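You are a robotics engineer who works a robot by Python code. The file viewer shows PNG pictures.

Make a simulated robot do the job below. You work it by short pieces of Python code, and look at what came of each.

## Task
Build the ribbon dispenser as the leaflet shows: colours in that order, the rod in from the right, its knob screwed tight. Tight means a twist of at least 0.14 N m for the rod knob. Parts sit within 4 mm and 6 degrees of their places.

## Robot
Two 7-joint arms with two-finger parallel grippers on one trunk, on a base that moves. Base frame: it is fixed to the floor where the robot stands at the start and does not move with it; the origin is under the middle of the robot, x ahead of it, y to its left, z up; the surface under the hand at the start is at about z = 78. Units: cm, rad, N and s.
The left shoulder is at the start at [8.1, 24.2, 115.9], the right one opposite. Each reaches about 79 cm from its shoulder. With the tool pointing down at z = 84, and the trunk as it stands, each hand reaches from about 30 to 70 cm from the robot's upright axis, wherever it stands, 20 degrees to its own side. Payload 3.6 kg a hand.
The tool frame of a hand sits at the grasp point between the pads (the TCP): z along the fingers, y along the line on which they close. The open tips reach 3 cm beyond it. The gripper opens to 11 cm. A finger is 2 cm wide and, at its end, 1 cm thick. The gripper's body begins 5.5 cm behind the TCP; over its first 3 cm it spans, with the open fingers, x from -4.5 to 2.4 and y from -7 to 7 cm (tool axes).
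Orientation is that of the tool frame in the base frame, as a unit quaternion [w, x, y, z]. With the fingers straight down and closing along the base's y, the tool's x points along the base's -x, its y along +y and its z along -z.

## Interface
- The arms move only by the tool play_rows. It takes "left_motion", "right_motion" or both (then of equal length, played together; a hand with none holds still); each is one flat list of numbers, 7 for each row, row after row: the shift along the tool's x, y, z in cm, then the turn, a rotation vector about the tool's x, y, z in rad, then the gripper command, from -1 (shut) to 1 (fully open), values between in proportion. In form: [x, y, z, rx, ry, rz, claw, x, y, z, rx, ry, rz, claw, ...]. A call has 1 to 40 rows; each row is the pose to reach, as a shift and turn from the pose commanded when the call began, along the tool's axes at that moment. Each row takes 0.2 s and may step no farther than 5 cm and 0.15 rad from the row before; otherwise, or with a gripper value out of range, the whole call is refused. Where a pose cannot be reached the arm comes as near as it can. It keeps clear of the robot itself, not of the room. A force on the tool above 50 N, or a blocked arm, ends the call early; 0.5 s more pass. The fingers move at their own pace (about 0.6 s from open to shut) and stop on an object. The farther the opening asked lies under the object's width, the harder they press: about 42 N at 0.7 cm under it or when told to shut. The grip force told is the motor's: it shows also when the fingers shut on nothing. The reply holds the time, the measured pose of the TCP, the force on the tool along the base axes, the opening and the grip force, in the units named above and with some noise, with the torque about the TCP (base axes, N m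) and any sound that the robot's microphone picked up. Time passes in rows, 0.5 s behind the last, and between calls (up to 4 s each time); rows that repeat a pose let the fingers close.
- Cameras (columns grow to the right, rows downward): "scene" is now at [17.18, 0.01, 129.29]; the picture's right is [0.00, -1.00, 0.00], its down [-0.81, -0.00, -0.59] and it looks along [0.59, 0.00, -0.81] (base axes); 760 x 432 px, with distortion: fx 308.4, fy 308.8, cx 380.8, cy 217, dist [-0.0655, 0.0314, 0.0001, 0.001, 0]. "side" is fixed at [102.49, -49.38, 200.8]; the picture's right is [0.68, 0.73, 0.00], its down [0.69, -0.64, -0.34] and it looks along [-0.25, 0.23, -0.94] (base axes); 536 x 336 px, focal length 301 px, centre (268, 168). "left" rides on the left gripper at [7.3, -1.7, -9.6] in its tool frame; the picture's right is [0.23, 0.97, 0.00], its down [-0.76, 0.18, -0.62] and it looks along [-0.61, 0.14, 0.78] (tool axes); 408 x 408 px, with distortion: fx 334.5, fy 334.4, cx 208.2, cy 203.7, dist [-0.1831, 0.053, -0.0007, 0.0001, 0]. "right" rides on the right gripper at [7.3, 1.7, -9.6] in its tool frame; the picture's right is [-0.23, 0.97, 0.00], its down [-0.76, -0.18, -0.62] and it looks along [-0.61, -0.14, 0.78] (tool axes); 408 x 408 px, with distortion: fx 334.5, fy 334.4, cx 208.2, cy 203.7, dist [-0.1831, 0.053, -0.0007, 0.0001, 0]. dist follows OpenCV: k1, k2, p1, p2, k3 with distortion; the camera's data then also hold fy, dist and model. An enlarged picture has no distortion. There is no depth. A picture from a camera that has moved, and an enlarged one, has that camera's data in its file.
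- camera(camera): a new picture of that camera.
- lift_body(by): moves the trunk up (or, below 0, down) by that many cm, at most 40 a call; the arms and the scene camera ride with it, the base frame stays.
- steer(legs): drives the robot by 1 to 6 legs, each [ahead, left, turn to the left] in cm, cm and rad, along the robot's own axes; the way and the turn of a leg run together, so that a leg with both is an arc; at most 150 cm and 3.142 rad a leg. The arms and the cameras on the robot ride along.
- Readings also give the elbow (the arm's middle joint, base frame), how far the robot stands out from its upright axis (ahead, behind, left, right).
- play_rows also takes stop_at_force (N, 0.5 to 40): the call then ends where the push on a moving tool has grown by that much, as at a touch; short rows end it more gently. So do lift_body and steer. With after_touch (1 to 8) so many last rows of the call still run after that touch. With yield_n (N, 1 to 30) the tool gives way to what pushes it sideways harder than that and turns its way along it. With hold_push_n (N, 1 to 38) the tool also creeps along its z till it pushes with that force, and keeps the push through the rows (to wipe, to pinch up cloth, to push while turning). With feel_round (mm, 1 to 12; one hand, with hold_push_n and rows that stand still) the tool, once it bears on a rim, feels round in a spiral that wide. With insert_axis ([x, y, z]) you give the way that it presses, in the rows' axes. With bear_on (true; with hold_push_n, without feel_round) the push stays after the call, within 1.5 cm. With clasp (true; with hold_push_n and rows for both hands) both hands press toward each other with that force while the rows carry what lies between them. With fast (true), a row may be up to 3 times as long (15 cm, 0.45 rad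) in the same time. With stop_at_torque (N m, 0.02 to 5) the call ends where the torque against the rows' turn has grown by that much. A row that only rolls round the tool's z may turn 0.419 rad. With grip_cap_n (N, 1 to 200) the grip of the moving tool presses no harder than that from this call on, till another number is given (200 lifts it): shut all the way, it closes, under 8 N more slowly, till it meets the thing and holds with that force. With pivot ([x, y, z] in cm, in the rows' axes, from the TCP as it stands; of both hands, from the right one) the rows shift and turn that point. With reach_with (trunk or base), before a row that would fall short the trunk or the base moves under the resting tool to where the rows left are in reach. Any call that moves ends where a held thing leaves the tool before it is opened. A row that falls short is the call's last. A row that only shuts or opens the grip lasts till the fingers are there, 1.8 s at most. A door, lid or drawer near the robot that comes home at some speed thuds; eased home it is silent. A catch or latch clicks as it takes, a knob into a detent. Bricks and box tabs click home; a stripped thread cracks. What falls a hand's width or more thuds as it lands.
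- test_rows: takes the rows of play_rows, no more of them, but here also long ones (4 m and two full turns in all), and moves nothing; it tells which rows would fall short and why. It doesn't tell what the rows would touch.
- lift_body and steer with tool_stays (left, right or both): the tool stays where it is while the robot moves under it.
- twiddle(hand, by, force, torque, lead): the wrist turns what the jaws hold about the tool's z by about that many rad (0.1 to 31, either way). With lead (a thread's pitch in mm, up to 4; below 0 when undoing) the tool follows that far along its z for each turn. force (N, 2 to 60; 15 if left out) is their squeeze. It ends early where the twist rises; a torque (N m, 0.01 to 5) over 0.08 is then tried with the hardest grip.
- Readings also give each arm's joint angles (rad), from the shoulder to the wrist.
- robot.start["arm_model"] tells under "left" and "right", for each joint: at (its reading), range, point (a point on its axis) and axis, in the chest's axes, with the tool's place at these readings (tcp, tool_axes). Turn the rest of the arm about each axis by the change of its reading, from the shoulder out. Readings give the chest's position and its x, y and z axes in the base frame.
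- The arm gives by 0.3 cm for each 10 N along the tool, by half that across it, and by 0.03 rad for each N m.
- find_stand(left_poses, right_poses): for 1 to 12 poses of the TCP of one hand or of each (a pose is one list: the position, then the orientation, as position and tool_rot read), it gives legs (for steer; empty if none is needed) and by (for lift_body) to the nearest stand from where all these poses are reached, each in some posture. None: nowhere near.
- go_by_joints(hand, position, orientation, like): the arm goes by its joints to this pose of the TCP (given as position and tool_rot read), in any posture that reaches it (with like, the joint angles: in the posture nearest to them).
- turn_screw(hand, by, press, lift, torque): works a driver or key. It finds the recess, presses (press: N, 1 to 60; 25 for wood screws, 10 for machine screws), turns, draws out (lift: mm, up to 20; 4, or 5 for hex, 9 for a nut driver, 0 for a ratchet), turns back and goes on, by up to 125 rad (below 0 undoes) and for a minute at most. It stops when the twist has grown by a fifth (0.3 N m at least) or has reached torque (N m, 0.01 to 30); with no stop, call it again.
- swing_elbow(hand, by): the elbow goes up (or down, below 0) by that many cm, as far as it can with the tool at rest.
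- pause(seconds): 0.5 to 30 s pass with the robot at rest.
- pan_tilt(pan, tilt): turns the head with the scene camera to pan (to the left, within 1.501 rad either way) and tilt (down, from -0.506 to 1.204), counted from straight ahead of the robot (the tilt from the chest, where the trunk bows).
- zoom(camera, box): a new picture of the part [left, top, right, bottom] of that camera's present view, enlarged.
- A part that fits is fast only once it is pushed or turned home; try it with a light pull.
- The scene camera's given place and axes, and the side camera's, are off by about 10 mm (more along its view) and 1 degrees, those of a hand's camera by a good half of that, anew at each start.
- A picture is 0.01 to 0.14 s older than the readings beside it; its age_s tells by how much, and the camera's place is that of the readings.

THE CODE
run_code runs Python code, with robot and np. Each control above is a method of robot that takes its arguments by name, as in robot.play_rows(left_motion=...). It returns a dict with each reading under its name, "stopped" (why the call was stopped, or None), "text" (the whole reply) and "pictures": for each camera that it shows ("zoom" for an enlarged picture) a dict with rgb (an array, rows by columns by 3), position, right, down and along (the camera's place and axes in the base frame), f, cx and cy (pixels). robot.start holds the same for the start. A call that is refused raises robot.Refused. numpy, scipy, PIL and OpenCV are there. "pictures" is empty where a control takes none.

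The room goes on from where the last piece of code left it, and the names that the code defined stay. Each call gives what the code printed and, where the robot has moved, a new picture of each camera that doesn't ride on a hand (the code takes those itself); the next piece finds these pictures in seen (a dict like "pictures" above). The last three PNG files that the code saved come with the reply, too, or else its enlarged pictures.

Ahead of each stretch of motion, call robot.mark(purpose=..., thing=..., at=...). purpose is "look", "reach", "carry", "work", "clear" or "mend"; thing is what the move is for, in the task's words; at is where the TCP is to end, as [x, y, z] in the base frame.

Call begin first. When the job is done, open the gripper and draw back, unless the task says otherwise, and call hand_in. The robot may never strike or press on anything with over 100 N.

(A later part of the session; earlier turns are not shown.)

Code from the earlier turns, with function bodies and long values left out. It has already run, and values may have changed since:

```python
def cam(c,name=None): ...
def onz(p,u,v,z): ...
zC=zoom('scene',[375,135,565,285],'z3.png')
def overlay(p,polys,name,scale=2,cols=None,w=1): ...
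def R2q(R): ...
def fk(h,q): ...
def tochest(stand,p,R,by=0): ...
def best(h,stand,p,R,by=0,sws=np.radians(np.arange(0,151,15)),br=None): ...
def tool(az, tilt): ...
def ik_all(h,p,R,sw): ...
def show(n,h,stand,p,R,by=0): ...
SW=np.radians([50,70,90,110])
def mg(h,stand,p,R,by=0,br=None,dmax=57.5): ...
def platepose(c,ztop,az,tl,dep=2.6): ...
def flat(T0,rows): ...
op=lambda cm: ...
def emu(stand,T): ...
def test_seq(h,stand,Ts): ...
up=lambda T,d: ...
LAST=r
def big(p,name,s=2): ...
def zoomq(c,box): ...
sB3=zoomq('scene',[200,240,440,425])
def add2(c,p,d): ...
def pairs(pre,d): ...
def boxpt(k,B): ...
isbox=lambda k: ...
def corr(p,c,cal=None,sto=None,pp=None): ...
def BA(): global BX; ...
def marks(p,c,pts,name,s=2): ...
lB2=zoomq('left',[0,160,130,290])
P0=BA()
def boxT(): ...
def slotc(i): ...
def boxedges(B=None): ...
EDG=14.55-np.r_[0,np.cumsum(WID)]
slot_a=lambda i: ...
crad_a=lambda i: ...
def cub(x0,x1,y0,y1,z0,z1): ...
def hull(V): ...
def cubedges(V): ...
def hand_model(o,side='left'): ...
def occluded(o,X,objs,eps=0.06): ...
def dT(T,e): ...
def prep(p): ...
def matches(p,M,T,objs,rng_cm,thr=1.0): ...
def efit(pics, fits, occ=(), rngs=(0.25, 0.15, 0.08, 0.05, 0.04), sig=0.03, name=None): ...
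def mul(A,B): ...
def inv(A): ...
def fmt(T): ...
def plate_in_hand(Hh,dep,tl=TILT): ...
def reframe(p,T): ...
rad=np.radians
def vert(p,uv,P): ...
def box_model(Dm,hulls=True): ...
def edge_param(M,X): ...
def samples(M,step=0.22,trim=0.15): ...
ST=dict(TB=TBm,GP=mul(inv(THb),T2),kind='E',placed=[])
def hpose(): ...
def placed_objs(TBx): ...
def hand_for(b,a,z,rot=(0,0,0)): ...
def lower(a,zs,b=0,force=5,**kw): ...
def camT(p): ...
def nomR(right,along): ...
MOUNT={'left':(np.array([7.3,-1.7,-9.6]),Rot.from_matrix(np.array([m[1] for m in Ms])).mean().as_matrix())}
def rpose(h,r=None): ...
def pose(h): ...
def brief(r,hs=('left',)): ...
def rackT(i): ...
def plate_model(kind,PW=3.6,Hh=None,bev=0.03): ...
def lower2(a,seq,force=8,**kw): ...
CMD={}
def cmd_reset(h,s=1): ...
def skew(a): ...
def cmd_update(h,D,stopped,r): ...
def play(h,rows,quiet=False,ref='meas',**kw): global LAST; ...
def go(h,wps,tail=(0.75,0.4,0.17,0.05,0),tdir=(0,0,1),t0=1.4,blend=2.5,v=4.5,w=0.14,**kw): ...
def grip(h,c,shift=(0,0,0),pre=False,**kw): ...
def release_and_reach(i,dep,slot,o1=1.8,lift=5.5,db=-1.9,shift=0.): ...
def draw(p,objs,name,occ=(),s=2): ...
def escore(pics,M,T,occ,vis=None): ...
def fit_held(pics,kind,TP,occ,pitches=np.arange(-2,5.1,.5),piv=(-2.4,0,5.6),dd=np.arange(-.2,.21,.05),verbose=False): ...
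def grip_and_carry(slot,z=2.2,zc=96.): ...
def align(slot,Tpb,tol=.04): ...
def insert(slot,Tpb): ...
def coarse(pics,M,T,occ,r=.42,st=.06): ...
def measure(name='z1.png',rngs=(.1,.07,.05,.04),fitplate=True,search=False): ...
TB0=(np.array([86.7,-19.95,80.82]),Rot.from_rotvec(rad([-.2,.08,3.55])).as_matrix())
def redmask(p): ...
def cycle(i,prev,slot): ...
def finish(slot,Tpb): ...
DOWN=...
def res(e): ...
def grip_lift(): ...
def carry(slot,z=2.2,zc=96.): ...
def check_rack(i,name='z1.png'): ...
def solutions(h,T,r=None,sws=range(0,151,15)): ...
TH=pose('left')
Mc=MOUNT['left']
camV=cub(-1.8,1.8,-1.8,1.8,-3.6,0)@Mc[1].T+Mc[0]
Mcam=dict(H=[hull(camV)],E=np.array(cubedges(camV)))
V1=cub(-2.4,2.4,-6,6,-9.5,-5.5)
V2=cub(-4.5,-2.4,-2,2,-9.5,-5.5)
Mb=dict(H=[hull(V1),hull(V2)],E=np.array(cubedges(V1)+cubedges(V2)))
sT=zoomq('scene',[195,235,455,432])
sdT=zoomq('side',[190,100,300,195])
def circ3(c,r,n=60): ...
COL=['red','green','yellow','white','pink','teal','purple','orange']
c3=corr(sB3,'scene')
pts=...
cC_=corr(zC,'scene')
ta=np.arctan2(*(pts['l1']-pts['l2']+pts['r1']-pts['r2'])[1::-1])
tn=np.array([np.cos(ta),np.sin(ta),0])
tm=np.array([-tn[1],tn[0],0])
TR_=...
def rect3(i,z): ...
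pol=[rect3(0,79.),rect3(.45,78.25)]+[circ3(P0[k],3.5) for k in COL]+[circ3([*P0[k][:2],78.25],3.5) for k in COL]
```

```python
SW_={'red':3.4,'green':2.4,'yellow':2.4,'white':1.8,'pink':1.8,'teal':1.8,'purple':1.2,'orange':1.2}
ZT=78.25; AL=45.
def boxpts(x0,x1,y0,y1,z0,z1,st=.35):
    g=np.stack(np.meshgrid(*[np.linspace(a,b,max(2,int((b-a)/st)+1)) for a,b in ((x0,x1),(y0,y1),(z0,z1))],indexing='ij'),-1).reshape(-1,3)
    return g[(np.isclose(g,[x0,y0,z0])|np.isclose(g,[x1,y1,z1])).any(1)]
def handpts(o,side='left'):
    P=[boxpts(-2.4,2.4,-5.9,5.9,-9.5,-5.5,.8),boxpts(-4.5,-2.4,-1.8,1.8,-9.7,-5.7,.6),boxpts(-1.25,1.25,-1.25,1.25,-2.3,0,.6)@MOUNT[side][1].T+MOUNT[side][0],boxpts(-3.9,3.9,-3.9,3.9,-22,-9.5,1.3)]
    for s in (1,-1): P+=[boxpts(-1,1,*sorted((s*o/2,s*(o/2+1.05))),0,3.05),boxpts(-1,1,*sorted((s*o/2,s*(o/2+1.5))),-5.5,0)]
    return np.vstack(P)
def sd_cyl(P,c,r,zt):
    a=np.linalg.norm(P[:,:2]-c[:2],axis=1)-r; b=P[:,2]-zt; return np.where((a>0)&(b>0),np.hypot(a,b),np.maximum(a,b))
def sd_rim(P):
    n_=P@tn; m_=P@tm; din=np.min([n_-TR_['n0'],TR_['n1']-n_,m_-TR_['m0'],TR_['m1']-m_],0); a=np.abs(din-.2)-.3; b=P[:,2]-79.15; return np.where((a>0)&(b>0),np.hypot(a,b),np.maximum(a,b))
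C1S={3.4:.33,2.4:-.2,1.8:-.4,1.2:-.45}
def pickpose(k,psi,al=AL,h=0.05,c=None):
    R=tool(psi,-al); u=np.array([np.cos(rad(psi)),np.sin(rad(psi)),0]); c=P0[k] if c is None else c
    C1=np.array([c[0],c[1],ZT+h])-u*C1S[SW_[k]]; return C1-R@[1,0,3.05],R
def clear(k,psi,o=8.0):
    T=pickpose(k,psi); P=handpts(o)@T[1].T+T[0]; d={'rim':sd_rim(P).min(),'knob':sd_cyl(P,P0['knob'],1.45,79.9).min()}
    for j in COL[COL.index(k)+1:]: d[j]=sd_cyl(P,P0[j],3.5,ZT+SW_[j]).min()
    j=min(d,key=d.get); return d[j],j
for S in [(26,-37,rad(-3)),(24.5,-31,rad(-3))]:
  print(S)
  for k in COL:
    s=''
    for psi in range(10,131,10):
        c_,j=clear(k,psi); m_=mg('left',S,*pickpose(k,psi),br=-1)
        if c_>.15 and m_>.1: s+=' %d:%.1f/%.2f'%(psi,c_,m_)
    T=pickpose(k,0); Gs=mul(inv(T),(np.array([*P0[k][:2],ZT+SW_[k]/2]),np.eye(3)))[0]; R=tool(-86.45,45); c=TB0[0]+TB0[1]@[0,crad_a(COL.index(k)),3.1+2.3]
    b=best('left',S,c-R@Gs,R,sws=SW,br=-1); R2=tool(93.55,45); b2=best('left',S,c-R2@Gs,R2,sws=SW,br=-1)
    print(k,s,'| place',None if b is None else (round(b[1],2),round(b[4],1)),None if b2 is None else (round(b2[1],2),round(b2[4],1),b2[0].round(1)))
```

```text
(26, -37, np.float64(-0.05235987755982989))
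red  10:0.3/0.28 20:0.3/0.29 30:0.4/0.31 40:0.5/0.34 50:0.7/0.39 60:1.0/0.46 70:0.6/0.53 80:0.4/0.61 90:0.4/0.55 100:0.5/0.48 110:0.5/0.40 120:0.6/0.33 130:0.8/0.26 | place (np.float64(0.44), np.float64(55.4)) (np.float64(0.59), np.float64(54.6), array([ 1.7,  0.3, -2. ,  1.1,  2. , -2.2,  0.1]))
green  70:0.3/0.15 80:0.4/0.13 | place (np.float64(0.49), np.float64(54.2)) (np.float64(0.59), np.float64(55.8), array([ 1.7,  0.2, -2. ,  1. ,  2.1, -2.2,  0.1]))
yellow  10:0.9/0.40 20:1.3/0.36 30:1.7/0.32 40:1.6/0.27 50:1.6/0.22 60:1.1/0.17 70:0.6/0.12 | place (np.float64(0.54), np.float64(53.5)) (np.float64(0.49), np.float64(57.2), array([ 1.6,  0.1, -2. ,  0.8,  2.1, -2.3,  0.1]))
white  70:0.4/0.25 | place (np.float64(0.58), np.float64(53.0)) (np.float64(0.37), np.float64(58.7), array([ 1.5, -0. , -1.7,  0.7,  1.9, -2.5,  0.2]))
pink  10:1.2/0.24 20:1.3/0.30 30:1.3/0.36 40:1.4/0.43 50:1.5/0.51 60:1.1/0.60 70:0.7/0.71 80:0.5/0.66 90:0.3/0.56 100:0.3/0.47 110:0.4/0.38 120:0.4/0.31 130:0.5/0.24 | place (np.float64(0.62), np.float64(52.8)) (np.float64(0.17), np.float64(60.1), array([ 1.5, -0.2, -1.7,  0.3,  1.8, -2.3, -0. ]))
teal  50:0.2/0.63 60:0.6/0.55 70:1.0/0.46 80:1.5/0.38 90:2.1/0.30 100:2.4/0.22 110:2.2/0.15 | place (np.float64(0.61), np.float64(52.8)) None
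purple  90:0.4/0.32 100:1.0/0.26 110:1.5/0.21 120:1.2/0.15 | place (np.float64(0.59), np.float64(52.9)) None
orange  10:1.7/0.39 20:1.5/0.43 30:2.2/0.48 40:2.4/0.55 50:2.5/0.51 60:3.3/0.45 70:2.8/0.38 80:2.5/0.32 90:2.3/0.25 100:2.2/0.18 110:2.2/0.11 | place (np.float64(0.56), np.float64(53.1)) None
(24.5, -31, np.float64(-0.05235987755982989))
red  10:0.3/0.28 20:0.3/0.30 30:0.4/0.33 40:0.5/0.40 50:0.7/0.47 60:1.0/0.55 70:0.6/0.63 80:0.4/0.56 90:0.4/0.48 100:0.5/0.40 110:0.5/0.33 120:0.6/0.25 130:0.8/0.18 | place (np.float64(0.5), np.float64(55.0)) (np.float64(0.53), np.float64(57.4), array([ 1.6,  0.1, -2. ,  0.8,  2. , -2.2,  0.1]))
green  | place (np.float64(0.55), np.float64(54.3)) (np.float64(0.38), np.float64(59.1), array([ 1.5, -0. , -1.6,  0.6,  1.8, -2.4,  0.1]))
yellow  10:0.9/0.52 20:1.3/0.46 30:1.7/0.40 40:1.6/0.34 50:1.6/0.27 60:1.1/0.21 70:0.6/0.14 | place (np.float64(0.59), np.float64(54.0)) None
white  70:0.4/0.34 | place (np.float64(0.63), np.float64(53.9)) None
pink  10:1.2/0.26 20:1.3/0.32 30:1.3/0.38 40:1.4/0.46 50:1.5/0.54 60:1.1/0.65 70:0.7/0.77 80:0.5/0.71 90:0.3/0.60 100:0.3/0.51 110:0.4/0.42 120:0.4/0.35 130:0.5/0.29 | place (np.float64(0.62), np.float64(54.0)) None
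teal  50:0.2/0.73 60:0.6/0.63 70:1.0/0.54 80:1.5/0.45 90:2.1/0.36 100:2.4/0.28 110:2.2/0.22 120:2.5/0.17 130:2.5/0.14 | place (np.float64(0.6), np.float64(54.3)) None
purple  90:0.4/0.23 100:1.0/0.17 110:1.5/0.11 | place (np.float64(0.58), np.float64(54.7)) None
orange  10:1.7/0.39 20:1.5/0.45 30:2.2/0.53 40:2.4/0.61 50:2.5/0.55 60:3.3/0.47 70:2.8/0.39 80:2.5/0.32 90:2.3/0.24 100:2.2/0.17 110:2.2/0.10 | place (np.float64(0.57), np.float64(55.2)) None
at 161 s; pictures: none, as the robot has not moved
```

```python
T=CMD['left']; robot.mark(purpose='clear',thing='divider',at=list(T[0]+[0,0,8]))
grip('left',op(1.7)); ST['placed'].append(('D',1))
T=CMD['left']
go('left',[(T[0]+[0,0,3.5],T[1],op(1.7)),(T[0]+[-3,0,9],T[1],op(8.1))],t0=0,tail=(),blend=2)
big(zoomq('scene',[300,135,480,240]),'z1.png')
def jpath(h,q0,q1,r=None,n=11):
    r=r or LAST; x,y,hd=r['robot x, y, heading']; _,_,c,M=tochest((x,y,hd),np.zeros(3),np.eye(3),by=r['chest position'][2]-116.1)
    for s in np.linspace(0,1,n):
        p,R,pts,_=fk(h,np.array(q0)*(1-s)+np.array(q1)*s); print(round(s,1),(c+M@p).round(),(M@R)[:,2].round(1),(c+M@pts[3]).round())
G=pickpose('red',60); pre=(G[0]+[0,0,14],G[1]); solutions('left',pre,sws=[70,90])
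b=best('left',(26,-37,rad(5)),*pre,sws=rad([85]),br=-1); print(b[0])
pc,Rc,c,M=tochest((26,-37,rad(5)),*pre); qs=[o[0] for o in ik_all('left',pc,Rc,rad(85)) if o[1]>0 and o[0][5]<0 and o[0][0]>0]
jpath('left',LAST['left_joint angles'],qs[0])
```

```text
left t 161.5 p [ 83.31 -11.19  87.25] F [0.0, 0.6, 0.4] T [-0.01, 0.01, 0.04] open 1.72 g 0.0 elb [57.91, 5.54, 120.19] q [-1.14  2.56  0.86  1.67  1.55 -0.93  1.46]
left t 162.7 p [ 80.39 -11.2   96.06] F [0.1, 0.4, -0.5] T [0.0, 0.0, 0.01] open 8.08 g 0.1 elb [54.57, 7.16, 125.77] q [-0.92  2.48  0.87  1.86  1.72 -1.08  1.48]
70 [ 2.14  1.15 -2.29  1.88 -1.13  1.51  0.89] 0.28 [ 44.  17. 119.]
70 [-1.    1.99  0.85  1.88 -1.13  1.51  0.89] 0.15 [ 44.  17. 119.]
90 [ 1.43  1.23 -1.4   1.88  2.77 -1.78 -1.05] 0.09 [ 42.  17. 112.]
90 [ 1.43  1.23 -1.4   1.88 -1.48  1.78  0.98] 0.63 [ 42.  17. 112.]
[ 1.6   1.24 -1.63  1.88  2.78 -1.7  -1.14]
0.0 [ 80. -11.  96.] [ 0.4  0.  -0.9] [ 54.   7. 126.]
0.1 [ 78.   1. 100.] [ 0.4  0.2 -0.9] [ 49.  10. 129.]
0.2 [ 74.  10. 102.] [ 0.3  0.3 -0.9] [ 43.  13. 130.]
0.3 [ 68.  16. 103.] [ 0.2  0.2 -0.9] [ 37.  15. 130.]
0.4 [ 64.  18. 101.] [ 0.2  0.1 -1. ] [ 33.  17. 127.]
0.5 [61. 17. 98.] [ 0.1 -0.1 -1. ] [ 30.  18. 124.]
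0.6 [59. 13. 95.] [ 0.1 -0.3 -1. ] [ 30.  19. 119.]
0.7 [60.  8. 93.] [ 0.  -0.5 -0.9] [ 31.  19. 116.]
0.8 [60.  2. 92.] [-0.1 -0.6 -0.8] [ 34.  19. 113.]
0.9 [61. -3. 93.] [-0.2 -0.6 -0.7] [ 38.  19. 112.]
1.0 [61. -7. 95.] [-0.4 -0.6 -0.7] [ 42.  18. 113.]
at 163 s; pictures: scene, side, z1.png
```

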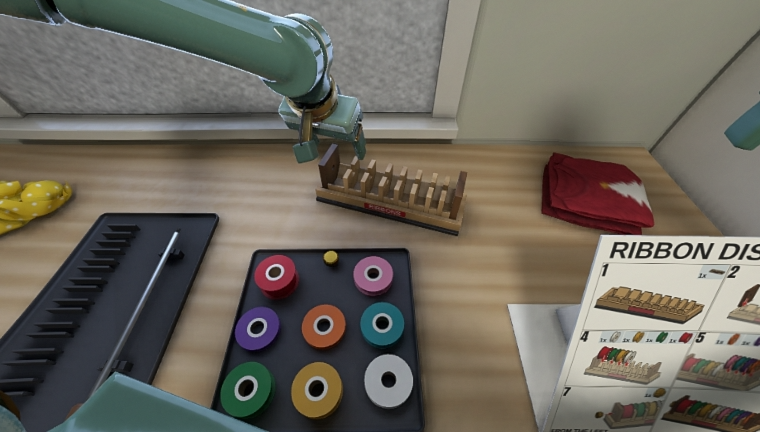

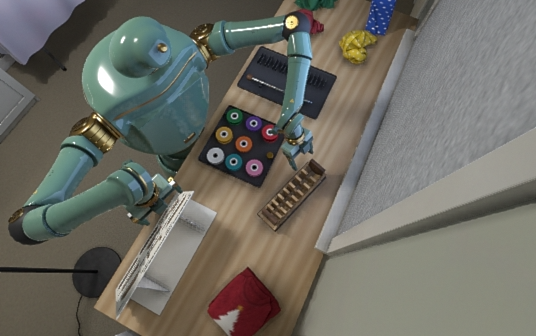

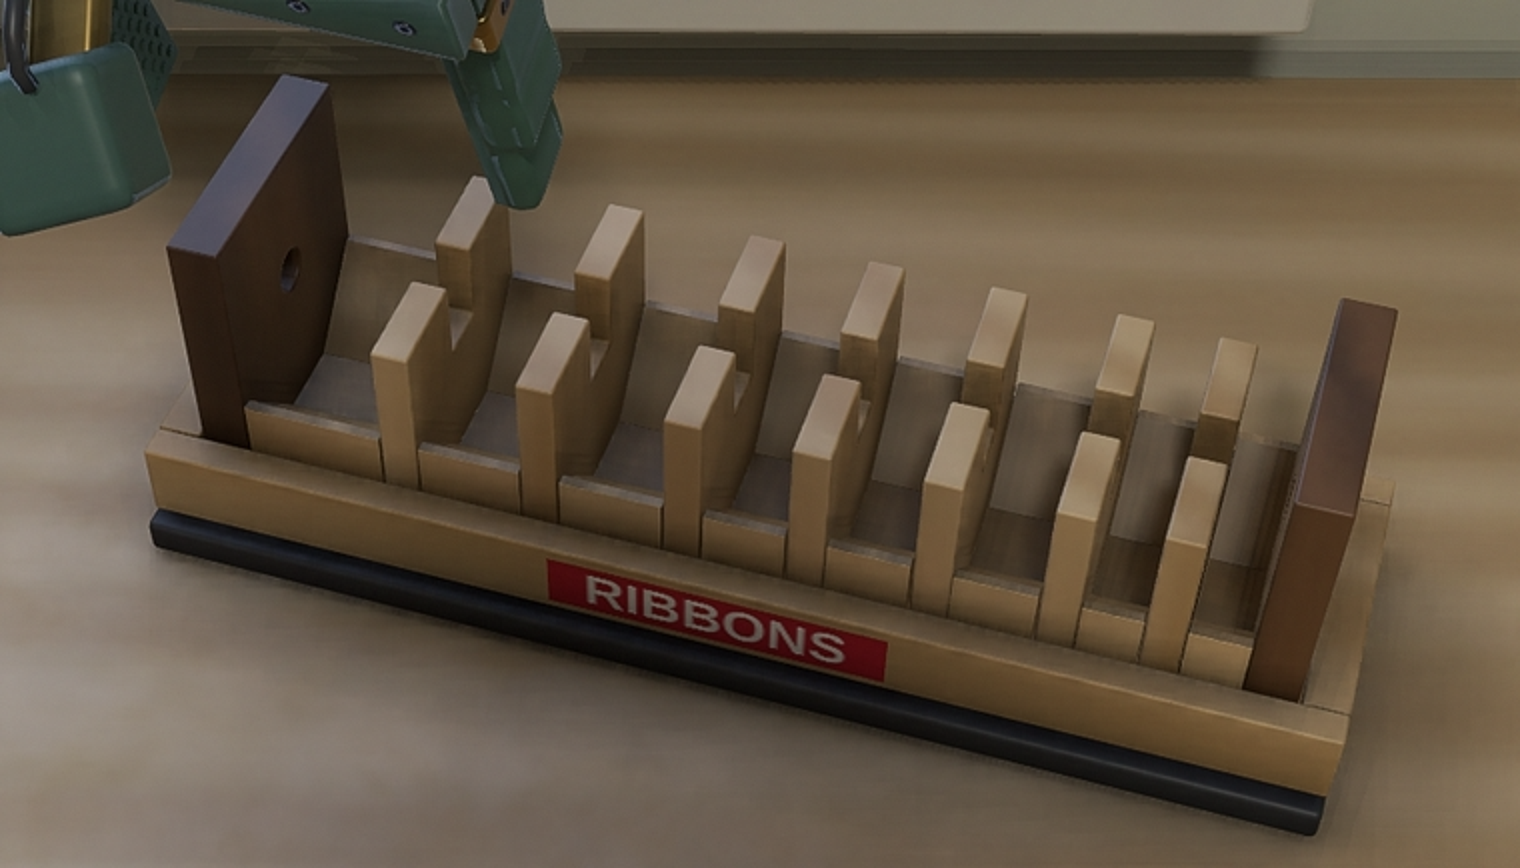

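```python
PSI=dict(red=60,green=75,yellow=35,white=68,pink=60,teal=75,purple=105,orange=55)
S=(26,-37,rad(-1.5))
def placepose(k,dz=2.3,al=AL):
    T=pickpose(k,0); Gs=mul(inv(T),(np.array([*P0[k][:2],ZT+SW_[k]/2]),np.eye(3)))[0]; R=tool(-86.45,90-al); c=TB0[0]+TB0[1]@[0,crad_a(COL.index(k)),3.1+dz]; return c-R@Gs,R
for k in COL:
    print(k,clear(k,PSI[k])); show(' pick','left',S,*pickpose(k,PSI[k])); show(' place','left',S,*placepose(k))
S5=(26,-37,rad(5))
for pre in [(G[0]+[0,0,14],G[1]),(G[0]+[2,8,14],G[1])]:
    pc,Rc,c,M=tochest(S5,*pre); qs=[o[0] for o in ik_all('left',pc,Rc,rad(88)) if o[1]>0 and o[0][5]>0 and o[0][0]>0]; print(qs)
    jpath('left',LAST['left_joint angles'],qs[0])
```

```text
red (np.float64(0.961958496515624), 'rim')
 pick          | m0.46 d43 sw105 q[ 0.3  1.  -0.4  1.8  2.4 -1.9 -1.1] | m0.76 d43 sw75 q[ 1.1  1.3 -1.5  1.8 -1.4  1.4  0.8]
 place         | m0.69 d56 sw135 q[ 1.   0.6 -0.5  1.   2.2 -2.   2.3] | m0.93 d56 sw90 q[ 1.4  0.8 -1.4  1.  -1.3  1.5 -2. ]
green (np.float64(0.4820945442600361), 'rim')
 pick          | m0.15 d28 sw30 q[-0.8  1.9 -0.3  2.4  2.4 -0.3 -2. ] | m0.15 d28 sw15 q[-0.9  2.1 -0.2  2.4  0.3  0.2 -0.1]
 place         | m0.62 d55 sw135 q[ 1.   0.6 -0.5  1.1  2.1 -1.9  2.4] | m1.02 d55 sw90 q[ 1.4  0.8 -1.5  1.1 -1.3  1.4 -1.9]
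yellow (np.float64(1.6423105619305653), 'white')
 pick          | m0.32 d33 sw75 q[ 1.5  0.9 -2.1  2.2  2.1 -1.1 -1.3] | m0.32 d33 sw75 q[ 1.5  0.9 -2.1  2.2 -1.6  1.1  1.3]
 place         | m0.64 d54 sw120 q[ 1.1  0.7 -0.8  1.1  2.2 -1.6  2.3] | m1.08 d54 sw90 q[ 1.4  0.8 -1.5  1.1 -1.3  1.3 -1.8]
white (np.float64(0.3120085346972462), 'rim')
 pick          | m0.28 d32 sw75 q[ 1.5  0.8 -2.1  2.2  1.6 -0.5 -0.6] | m0.28 d32 sw75 q[ 1.5  0.8 -2.1  2.2 -1.8  0.5  2.3]
 place         | m0.63 d54 sw120 q[ 1.1  0.6 -0.9  1.1  2.2 -1.6  2.4] | m1.10 d54 sw105 q[ 1.3  0.7 -1.2  1.1 -1.6  1.4 -1.7]
pink (np.float64(1.0918121569193329), 'rim')
 pick          | m0.66 d45 sw135 q[ 0.6  0.6 -0.5  1.6  2.2 -2.1 -0.7] | m0.88 d45 sw90 q[ 1.2  0.9 -1.5  1.6 -1.5  1.3  1.2]
 place         | m0.60 d53 sw120 q[ 1.1  0.6 -0.9  1.2  2.1 -1.5  2.4] | m1.05 d53 sw105 q[ 1.3  0.6 -1.2  1.2 -1.6  1.3 -1.6]
teal (np.float64(1.1927871090598439), 'rim')
 pick          | m0.44 d36 sw75 q[ 1.5  0.9 -2.   2.1  2.  -0.6 -0.9] | m0.44 d36 sw75 q[ 1.5  0.9 -2.   2.1 -1.4  0.6  1.9]
 place         | m0.59 d53 sw105 q[ 1.3  0.6 -1.2  1.2  2.3 -1.3  2.3] | m1.01 d53 sw90 q[ 1.5  0.6 -1.6  1.2 -1.3  1.1 -1.5]
purple (np.float64(1.2346139192081425), 'rim')
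 pick          | m0.24 d31 sw0 q[-0.9  2.2 -0.4  2.3 -1.7 -0.7  2.8] | m0.24 d31 sw0 q[-0.9  2.2 -0.4  2.3  1.1  0.7 -0.7]
 place         | m0.61 d53 sw105 q[ 1.3  0.5 -1.3  1.2  2.2 -1.3  2.4] | m0.96 d53 sw90 q[ 1.5  0.6 -1.6  1.2 -1.3  1.1 -1.5]
orange (np.float64(2.783363612470253), 'rim')
 pick          | m0.50 d37 sw75 q[ 1.4  1.1 -1.9  2.   2.3 -1.1 -1.3] | m0.50 d37 sw75 q[ 1.4  1.1 -1.9  2.  -1.4  1.1  1.2]
 place         | m0.62 d54 sw105 q[ 1.3  0.5 -1.3  1.1  2.2 -1.2  2.4] | m0.91 d54 sw90 q[ 1.5  0.5 -1.6  1.1 -1.3  1.1 -1.5]
[array([ 1.48,  1.24, -1.48,  1.88, -1.45,  1.75,  0.97])]
0.0 [ 80. -11.  96.] [ 0.4  0.  -0.9] [ 54.   7. 126.]
0.1 [ 84.  -2. 103.] [ 0.7  0.1 -0.7] [ 49.  10. 129.]
0.2 [ 84.   5. 109.] [ 0.8  0.  -0.6] [ 43.  13. 130.]
0.3 [ 82.   9. 113.] [ 0.9 -0.1 -0.4] [ 38.  15. 130.]
0.4 [ 79.  11. 114.] [ 0.9 -0.2 -0.3] [ 34.  17. 127.]
0.5 [ 76.  10. 112.] [ 0.9 -0.4 -0.2] [ 31.  18. 124.]
0.6 [ 73.   7. 109.] [ 0.8 -0.6 -0.2] [ 30.  19. 120.]
0.7 [ 69.   2. 105.] [ 0.5 -0.8 -0.3] [ 31.  19. 116.]
0.8 [ 66.  -3. 101.] [ 0.2 -0.9 -0.4] [ 34.  19. 113.]
0.9 [63. -6. 97.] [-0.1 -0.8 -0.5] [ 37.  19. 112.]
1.0 [61. -7. 95.] [-0.4 -0.6 -0.7] [ 42.  17. 112.]
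[array([ 1.45,  1.26, -1.43,  1.62, -1.59,  2.03,  0.62])]
0.0 [ 80. -11.  96.] [ 0.4  0.  -0.9] [ 54.   7. 126.]
0.1 [ 85.  -2. 104.] [ 0.7  0.  -0.7] [ 49.  10. 129.]
0.2 [ 86.   5. 111.] [ 0.9  0.  -0.5] [ 43.  13. 130.]
0.3 [ 84.  11. 115.] [ 0.9 -0.1 -0.3] [ 38.  15. 130.]
0.4 [ 80.  14. 116.] [ 0.9 -0.2 -0.2] [ 34.  17. 127.]
0.5 [ 76.  14. 114.] [ 0.9 -0.4 -0.2] [ 31.  18. 124.]
0.6 [ 73.  11. 110.] [ 0.8 -0.6 -0.3] [ 30.  19. 120.]
0.7 [ 70.   8. 105.] [ 0.5 -0.8 -0.4] [ 31.  19. 116.]
0.8 [ 67.   4. 100.] [ 0.3 -0.8 -0.5] [ 33.  19. 113.]
0.9 [64.  2. 96.] [-0.1 -0.8 -0.6] [ 37.  19. 112.]
1.0 [63.  1. 95.] [-0.4 -0.6 -0.7] [ 41.  18. 112.]
at 163 s; pictures: none, as the robot has not moved
```

```python
G=pickpose('red',60); pre=(G[0]+[0,0,11],G[1])
robot.mark(purpose='reach',thing='red spool',at=list(G[0]))
r=robot.steer(legs=[[0.,0.,float(rad(-6.5))]]); LAST=r; print(r['robot x, y, heading'],r['stopped']); brief(r,('left','right'))
pc,Rc,c,M=tochest(r['robot x, y, heading'],*pre); qs=[o[0] for o in ik_all('left',pc,Rc,rad(85)) if o[1]>0 and o[0][5]>0 and o[0][0]>0]; print(qs)
jpath('left',LAST['left_joint angles'],qs[0],n=6)
try:
    r=robot.go_by_joints(hand='left',position=list(map(float,pre[0])),orientation=R2q(pre[1]),like=list(map(float,qs[0]))); LAST=r; brief(r)
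except robot.Refused as e: print('refused',e)
cmd_reset('left'); cmd_reset('right'); big(cam('left'),'z1.png')
```

```text
[26.2, -36.91, -0.032] None
left t 163.7 p [ 82.96 -17.39  96.04] F [0.0, 0.8, 0.1] T [-0.02, -0.03, -0.02] open 8.08 g 0.0 elb [59.4, 3.74, 125.71] q [-0.92  2.48  0.87  1.86  1.72 -1.08  1.48]
right t 163.7 p [ 66.01 -62.38 118.87] F [-0.1, 0.6, -0.5] T [-0.02, 0.02, 0.0] open 11.0 g 0.1 elb [50.77, -84.58, 127.5] q [ 2.34  0.91 -1.55  1.91 -1.97  2.42 -2.97]
[array([ 1.07,  1.42, -1.17,  1.96, -1.46,  1.67,  0.95])]
0.0 [ 83. -18.  96.] [ 0.4 -0.  -0.9] [ 60.   4. 126.]
0.2 [ 89.  -6. 107.] [ 0.8 -0.1 -0.6] [ 51.  10. 130.]
0.4 [ 86.   0. 112.] [ 0.9 -0.3 -0.4] [ 43.  14. 129.]
0.6 [ 77.  -0. 108.] [ 0.6 -0.7 -0.4] [ 38.  17. 123.]
0.8 [68. -5. 99.] [ 0.2 -0.8 -0.5] [ 38.  18. 116.]
1.0 [61. -7. 92.] [-0.4 -0.6 -0.7] [ 42.  17. 112.]
left t 167.9 p [61.   -6.98 92.2 ] F [0.8, -0.2, -0.2] T [0.0, 0.06, -0.04] open 8.08 g 0.1 elb [42.02, 17.01, 111.91] q [ 1.06  1.43 -1.13  1.96 -1.46  1.68  0.95]
at 168 s; pictures: scene, side, z1.png
```

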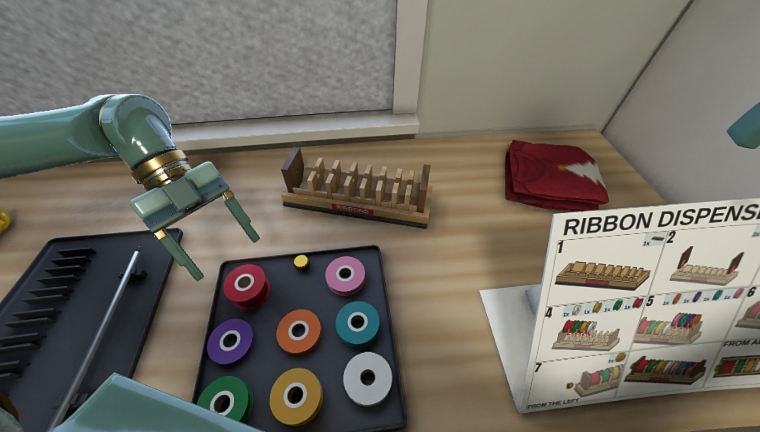

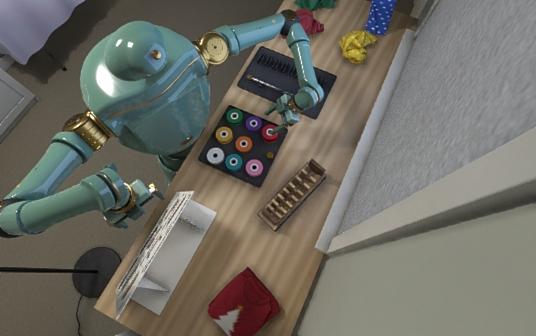

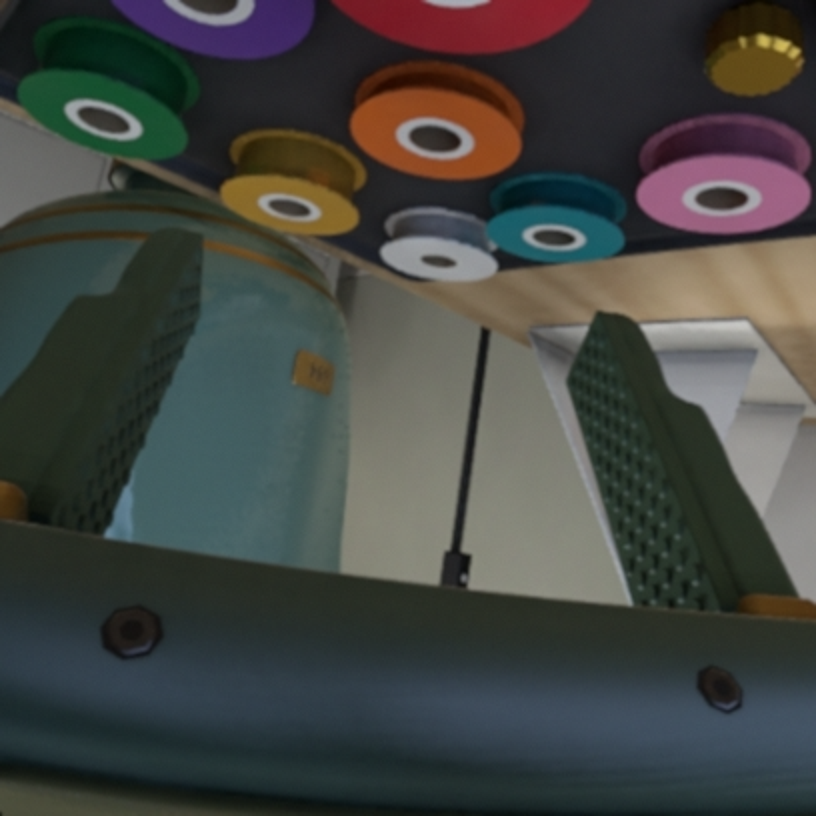

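```python
big(zoomq('scene',[600,225,760,405]),'z1.png')
def ringE(r,z,n=28):
    a=np.linspace(0,2*np.pi,n+1); r2=r/np.cos(np.pi/n)**.5; P=np.stack([r2*np.cos(a),r2*np.sin(a),z+0*a],1); return list(zip(P[:-1],P[1:]))
def cylV(r,z0,z1,n=28): a=np.linspace(0,2*np.pi,n,endpoint=False); return np.array([(r*np.cos(t_),r*np.sin(t_),z) for t_ in a for z in (z0,z1)])
def spool_model(w,white=False,ft=.08):
    E=ringE(3.5,w/2)+ringE(3.5,-w/2)+ringE(1.1,w/2,12)+ringE(1.1,-w/2,12)
    if not white: E+=ringE(1.58,w/2,16)+ringE(1.58,-w/2,16)
    return dict(H=[hull(cylV(3.46,w/2-ft,w/2)),hull(cylV(3.46,-w/2,-w/2+ft)),hull(cylV(2.95,-w/2,w/2))],E=np.array(E))
MSP={k:spool_model(SW_[k],k=='white') for k in COL}
SP={k:np.array([*P0[k][:2],ZT+SW_[k]/2]) for k in COL}
def group(ks,o):
    H=[];E=[]
    for k in ks:
        d_=SP[k]-o; E+=list(MSP[k]['E']+d_); H+=[np.c_[h[:,:3],h[:,3]-h[:,:3]@d_] for h in MSP[k]['H']]
    return dict(H=H,E=np.array(E))
TH=pose('left'); pics=[corr(zoomq('left',b),'left') for b in ([0,0,150,150],[130,0,280,150],[258,0,408,150])]
o=SP['orange']; Mg=group(COL,o); Tg=coarse(pics,Mg,(o,np.eye(3)),[(hand_model(8.1),TH)],r=.6,st=.1)
Tg,=efit(pics,[(Mg,Tg,[.3,.3,.3,rad(.3),rad(.3),rad(.3)])],occ=[(hand_model(8.1),TH)],rngs=(.15,.1,.06)); print('group',fmt((Tg[0]-o,Tg[1])))
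draw(corr(zoomq('left',[100,0,330,230]),'left'),[(Mg,Tg)],'z2.png')
ps=corr(zoomq('scene',[190,240,410,432]),'scene'); Ts,=efit([ps],[(Mg,(o,np.eye(3)),[.3,.3,.3,rad(.3),rad(.3),rad(.3)])],occ=[(hand_model(8.1),TH)],rngs=(.4,.25,.15,.1)); print('scene',fmt((Ts[0]-o,Ts[1]))); draw(ps,[(Mg,Ts)],'z3.png')
```

```text
coarse [5770.    -0.5    0.1]
 fit 0 n 1309 med 0.018 shift [-0.1  -0.32 -0.12] rot [ 0.15  0.17 -0.03]
group [-0.56 -0.17  0.05] rot [ 0.15  0.17 -0.03]
 fit 0 n 1374 med 0.016 shift [-0.05 -0.02  0.06] rot [-0.09  0.25 -0.03]
scene [-0.05 -0.02  0.06] rot [-0.09  0.25 -0.03]
at 168 s; pictures: z1.png, z2.png, z3.png
```

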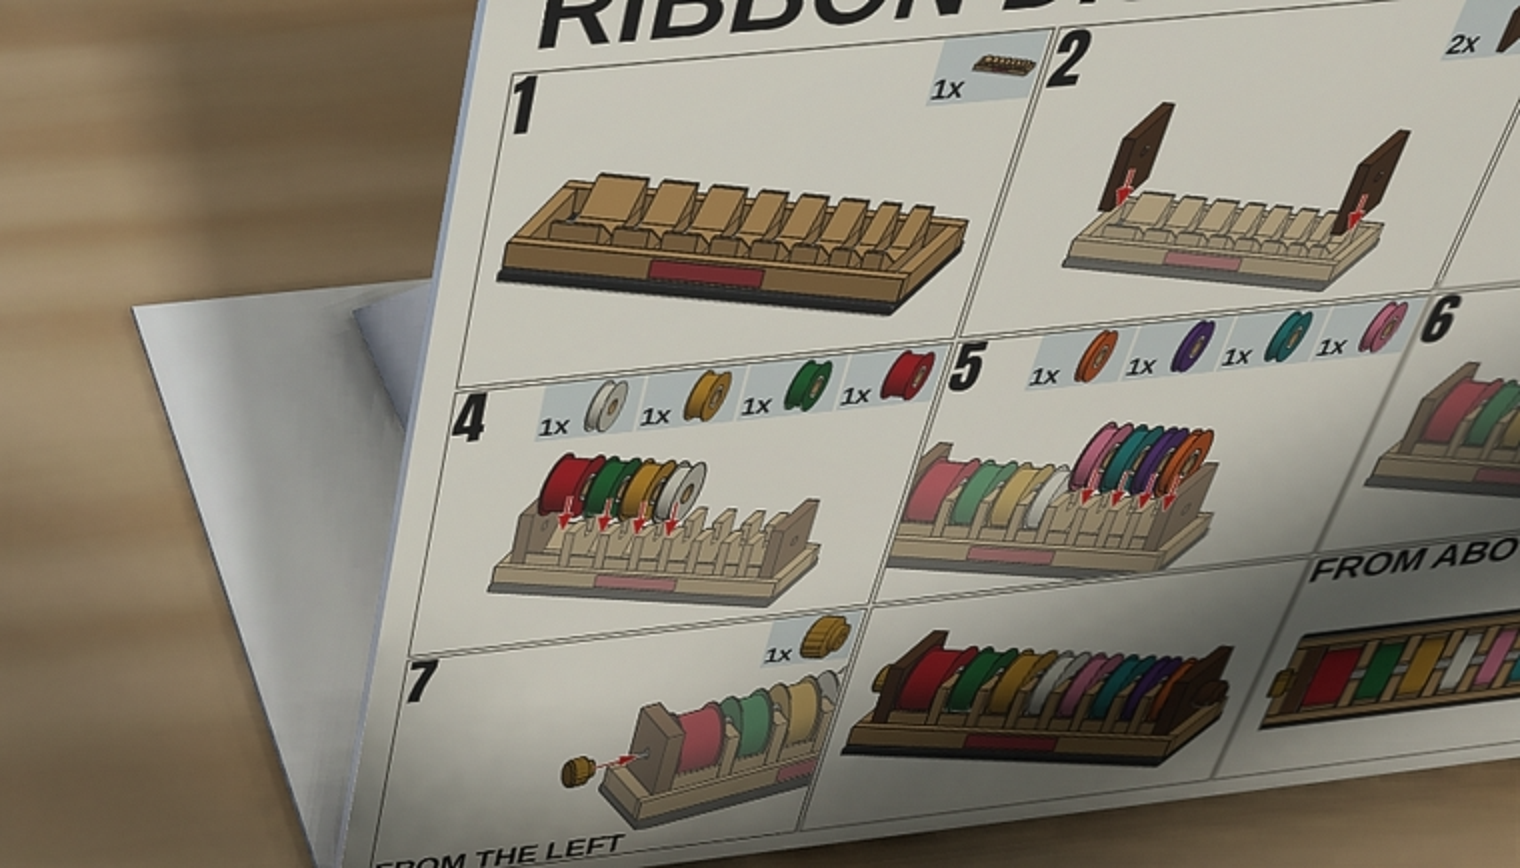

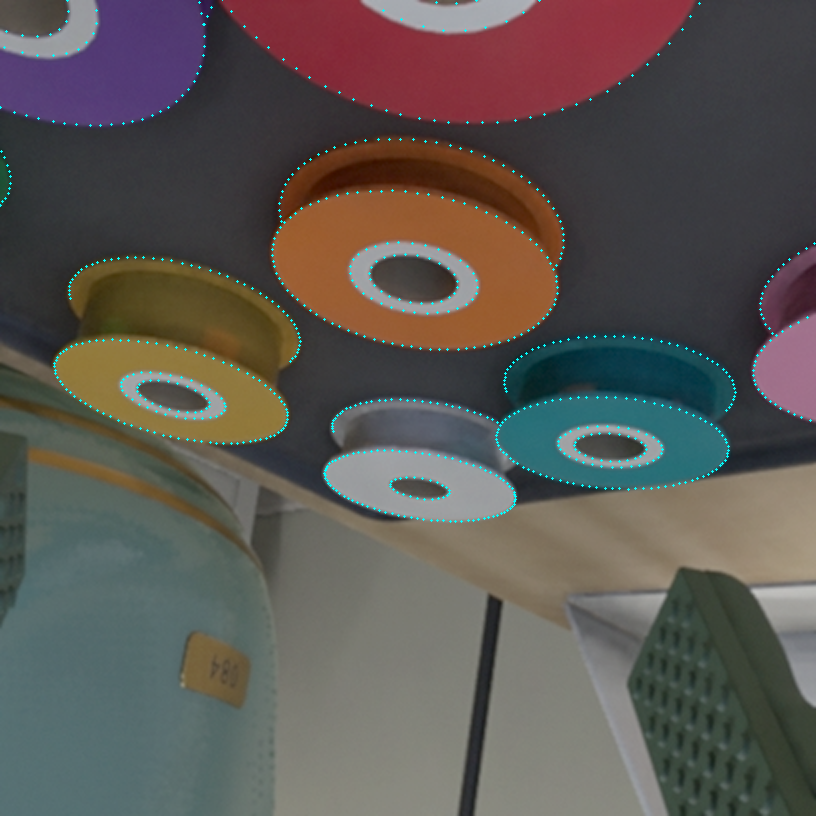

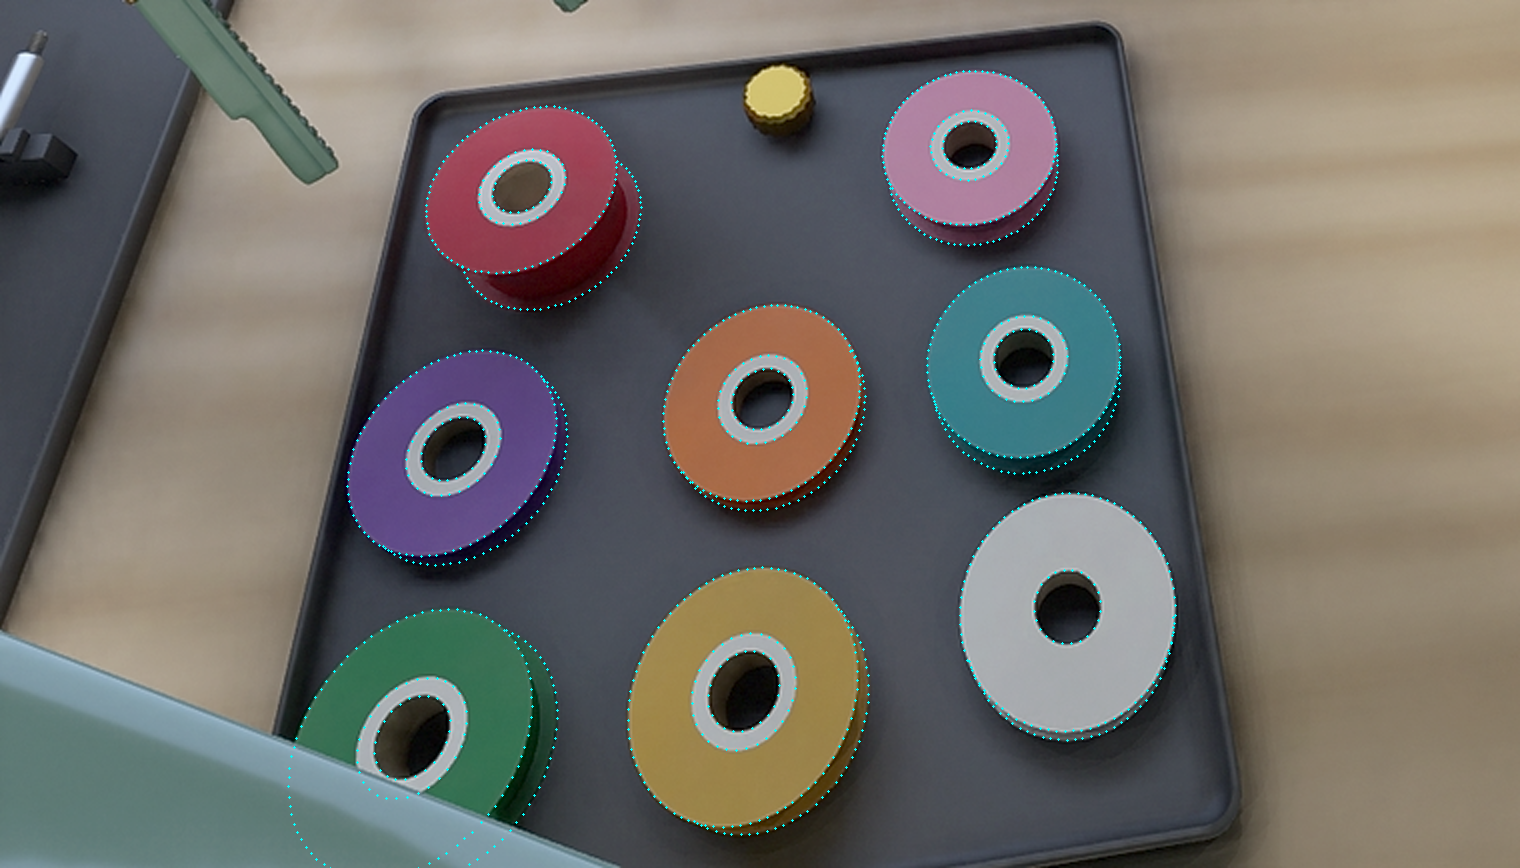

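```python
OFF=np.array([-.35,-.1,0.])
def spool_fit(k,T0,occ,name='z1.png',boxes=([60,0,230,170],[190,0,360,170],[60,130,230,300],[190,130,360,300]),pri=None,r=.6):
    pics=[corr(zoomq('left',b),'left') for b in boxes]
    T=coarse(pics,MSP[k],T0,occ,r=r,st=.08) if r else T0
    T,=efit(pics,[(MSP[k],T,pri or [.4,.4,.15,rad(.4),rad(.4),1e-4])],occ=occ,rngs=(.2,.12,.08,.05,.04))
    if name: draw(corr(zoomq('left',[50,0,370,320]),'left'),[(MSP[k],T)],name,occ=occ)
    return T
def others(k): return [(MSP[j],(SP[j]+OFF,np.eye(3))) for j in COL[COL.index(k)+1:]]
k='red'; G=pickpose(k,PSI[k],c=SP[k]+OFF)
go('left',[(G[0]+[0,0,SW_[k]+.8],G[1],op(8.1))],t0=1.5,tail=(.7,.2,0))
TH=pose('left'); Tsp=spool_fit(k,(SP[k]+OFF,np.eye(3)),[(hand_model(8.1),TH)]); print(fmt((Tsp[0]-SP[k],Tsp[1])),'in hand',TH[1].T@(Tsp[0]-TH[0]))
ps=corr(zoomq('scene',[165,235,305,325]),'scene'); overlay(ps,[[TH[0]+TH[1]@[x,s*4.04,z] for x,z in [(1,0),(1,3.05),(-1,3.05),(-1,0)]] for s in (1,-1)]+[circ3(P0['red'],3.5)],'z2.png',cols=['cyan'])
```

```text
left t 169.3 p [60.56 -7.36 85.3 ] F [0.4, 0.3, -0.6] T [0.01, -0.02, 0.01] open 8.08 g 0.0 elb [43.28, 16.53, 109.23] q [ 0.94  1.35 -1.2   1.87 -1.49  1.55  0.89]
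 coarse [1006.08   -0.2     0.2 ]
 fit 0 n 241 med 0.009 shift [-0.09 -0.23 -0.07] rot [ 0.08  0.16 -0.  ]
[-0.61 -0.29  0.15] rot [ 0.08  0.16 -0.  ] in hand [ 2.84 -0.14  4.73]
at 169 s; pictures: scene, side, z1.png, z2.png
```

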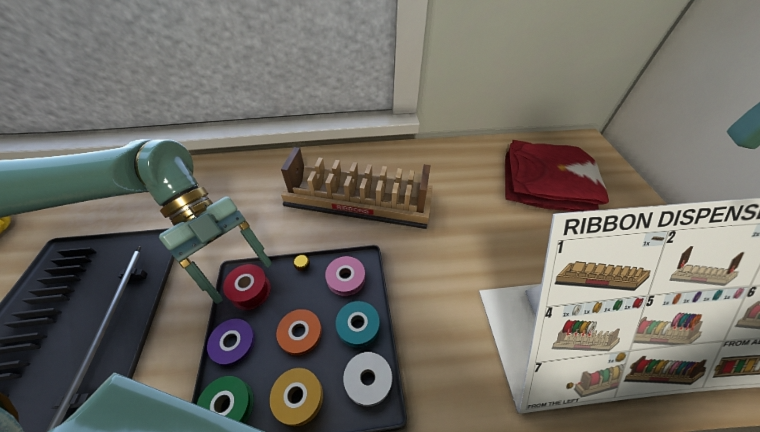

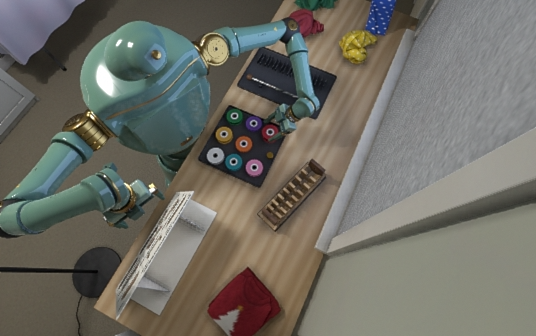

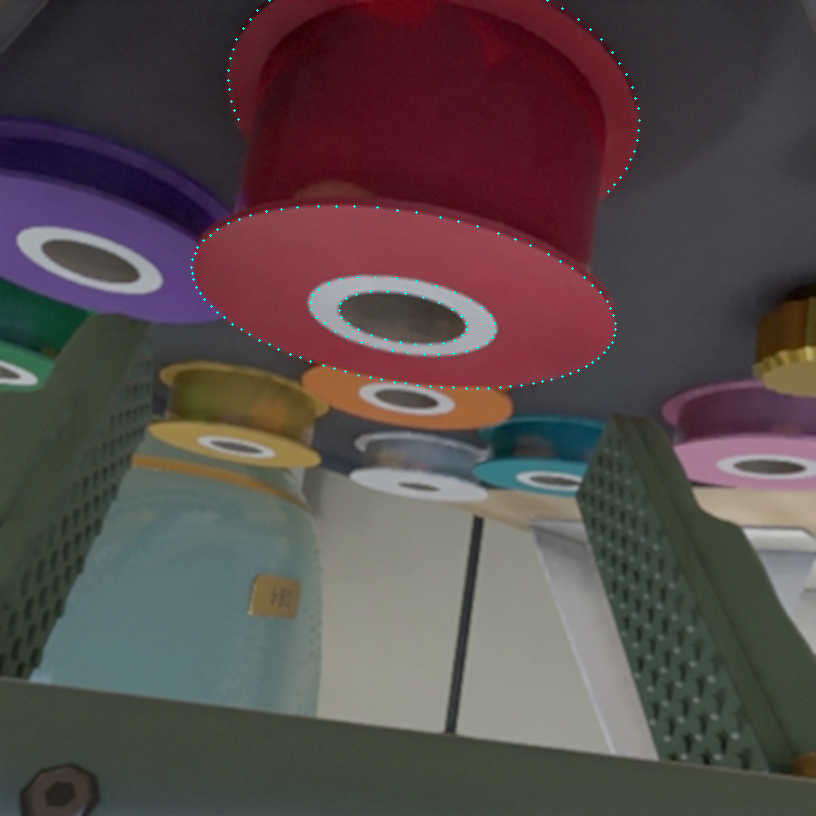

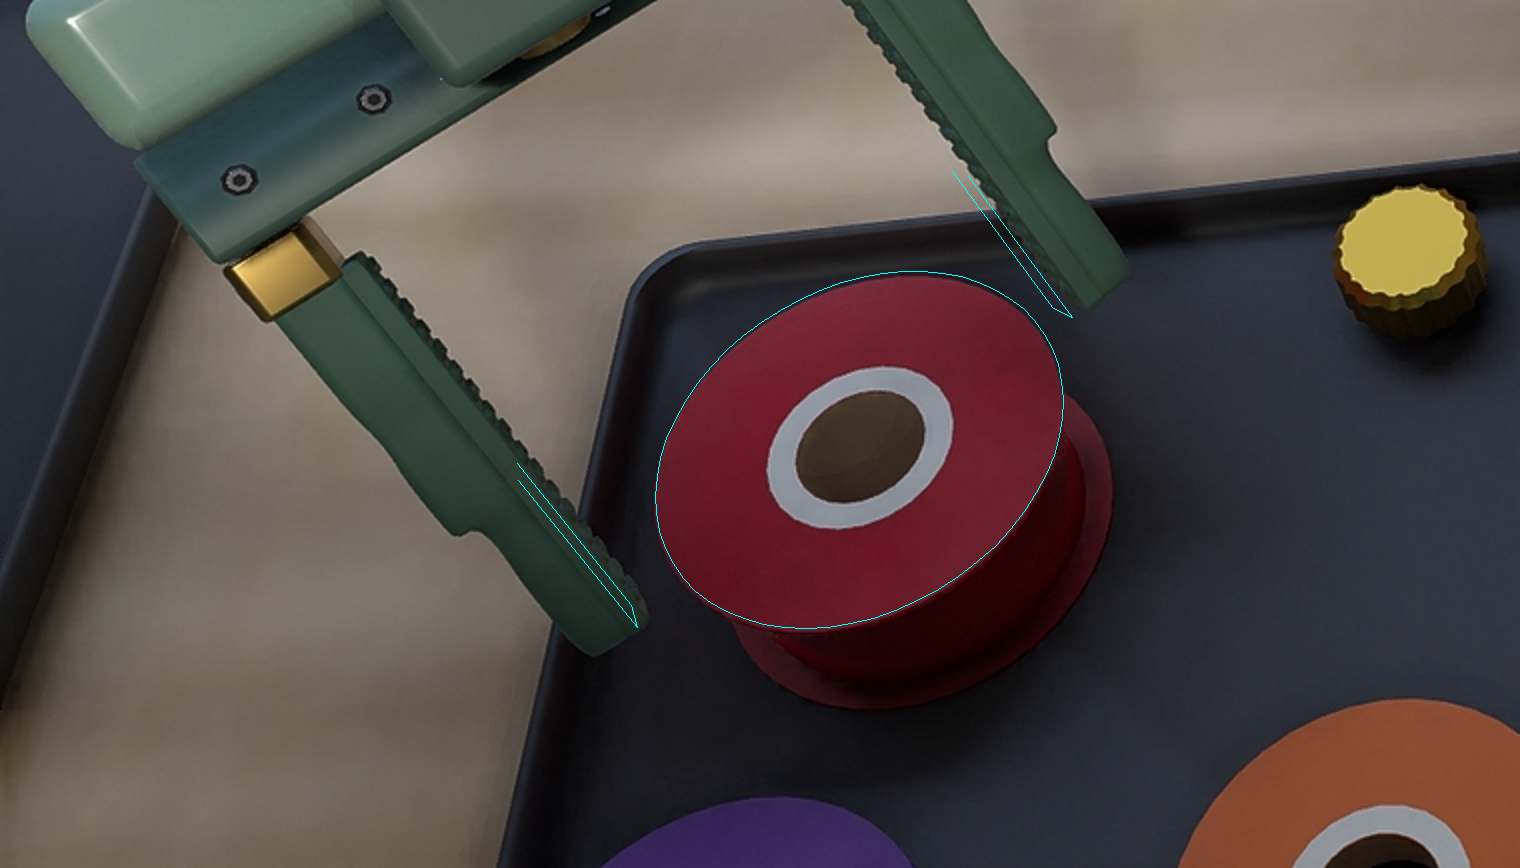

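```python
import inspect
print(AL,C1S,SW_,ZT); print({k:np.round(v,2) for k,v in SP.items()}); print(fmt(TB0), fmt(ST['TB'])); print(EDG); print(fmt(Tsp), fmt(pose('left')), fmt(CMD['left']))
```

```text
45.0 {3.4: 0.33, 2.4: -0.2, 1.8: -0.4, 1.2: -0.45} {'red': 3.4, 'green': 2.4, 'yellow': 2.4, 'white': 1.8, 'pink': 1.8, 'teal': 1.8, 'purple': 1.2, 'orange': 1.2} 78.25
{'red': array([60.35, -8.01, 79.95]), 'green': array([ 43.4 , -13.93,  79.45]), 'yellow': array([ 47.1 , -23.14,  79.45]), 'white': array([ 52.04, -32.12,  79.15]), 'pink': array([ 67.23, -23.54,  79.15]), 'teal': array([ 59.47, -28.29,  79.15]), 'purple': array([51.44, -9.73, 78.85]), 'orange': array([ 55.84, -19.52,  78.85])}
[ 86.7  -19.95  80.82] rot [-0.2   0.08  3.55] [ 86.82 -19.87  80.91] rot [-0.13  0.14  3.71]
[ 14.55  13.05   9.35   8.25   5.55   4.45   1.75   0.65  -1.45  -2.55  -4.65  -5.75  -7.85  -8.95 -10.45 -11.55 -13.05 -14.55]
[59.74 -8.3  80.1 ] rot [ 0.08  0.16 -0.  ] [60.53 -7.21 85.46] rot [128.91  73.92 -53.45] [60.55 -7.18 85.41] rot [128.82  74.12 -53.4 ]
at 169 s; pictures: none, as the robot has not moved
```

```python
p=cam('scene'); big(p,'a.png',2)
p=cam('left'); big(p,'b.png',2)
p=cam('side'); big(p,'c.png',2)
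print(LAST['text'])
```

```text
time_s: 169.3
left_position: [60.56, -7.36, 85.3]
left_tool_rot: [0.192, 0.801, 0.459, -0.332]
left_ft_force: [0.4, 0.3, -0.6]
left_torque: [0.01, -0.02, 0.01]
left_opening: 8.08
left_gripper_force: 0.0
left_joint angles: [0.944, 1.353, -1.196, 1.874, -1.492, 1.552, 0.892]
left_elbow: [43.28, 16.53, 109.23]
right_position: [66.07, -62.38, 119.02]
right_tool_rot: [-0.001, 0.013, 1.0, 0.0]
right_ft_force: [0.0, 0.2, -0.2]
right_torque: [0.01, 0.03, -0.01]
right_opening: 11.0
right_gripper_force: 0.0
right_joint angles: [2.327, 0.906, -1.531, 1.908, -1.991, 2.445, -2.986]
right_elbow: [50.79, -84.41, 127.08]
left joints allow a turn about the tool's z of: [3.84, -2.094]
trunk travel left (down, up): [-27.1, 49.2]
robot x, y, heading: [26.21, -36.92, -0.03]
stands out: [46.1, 29.1, 60.7, 53.5]
chest position: [32.57, -37.23, 115.53]
chest axes: [[0.9838, -0.0281, -0.177], [0.0285, 0.9996, -0.0001], [0.1769, -0.005, 0.9842]]
head pan, tilt: [0.3, 0.881]
at 169 s; pictures: a.png, b.png, c.png
```

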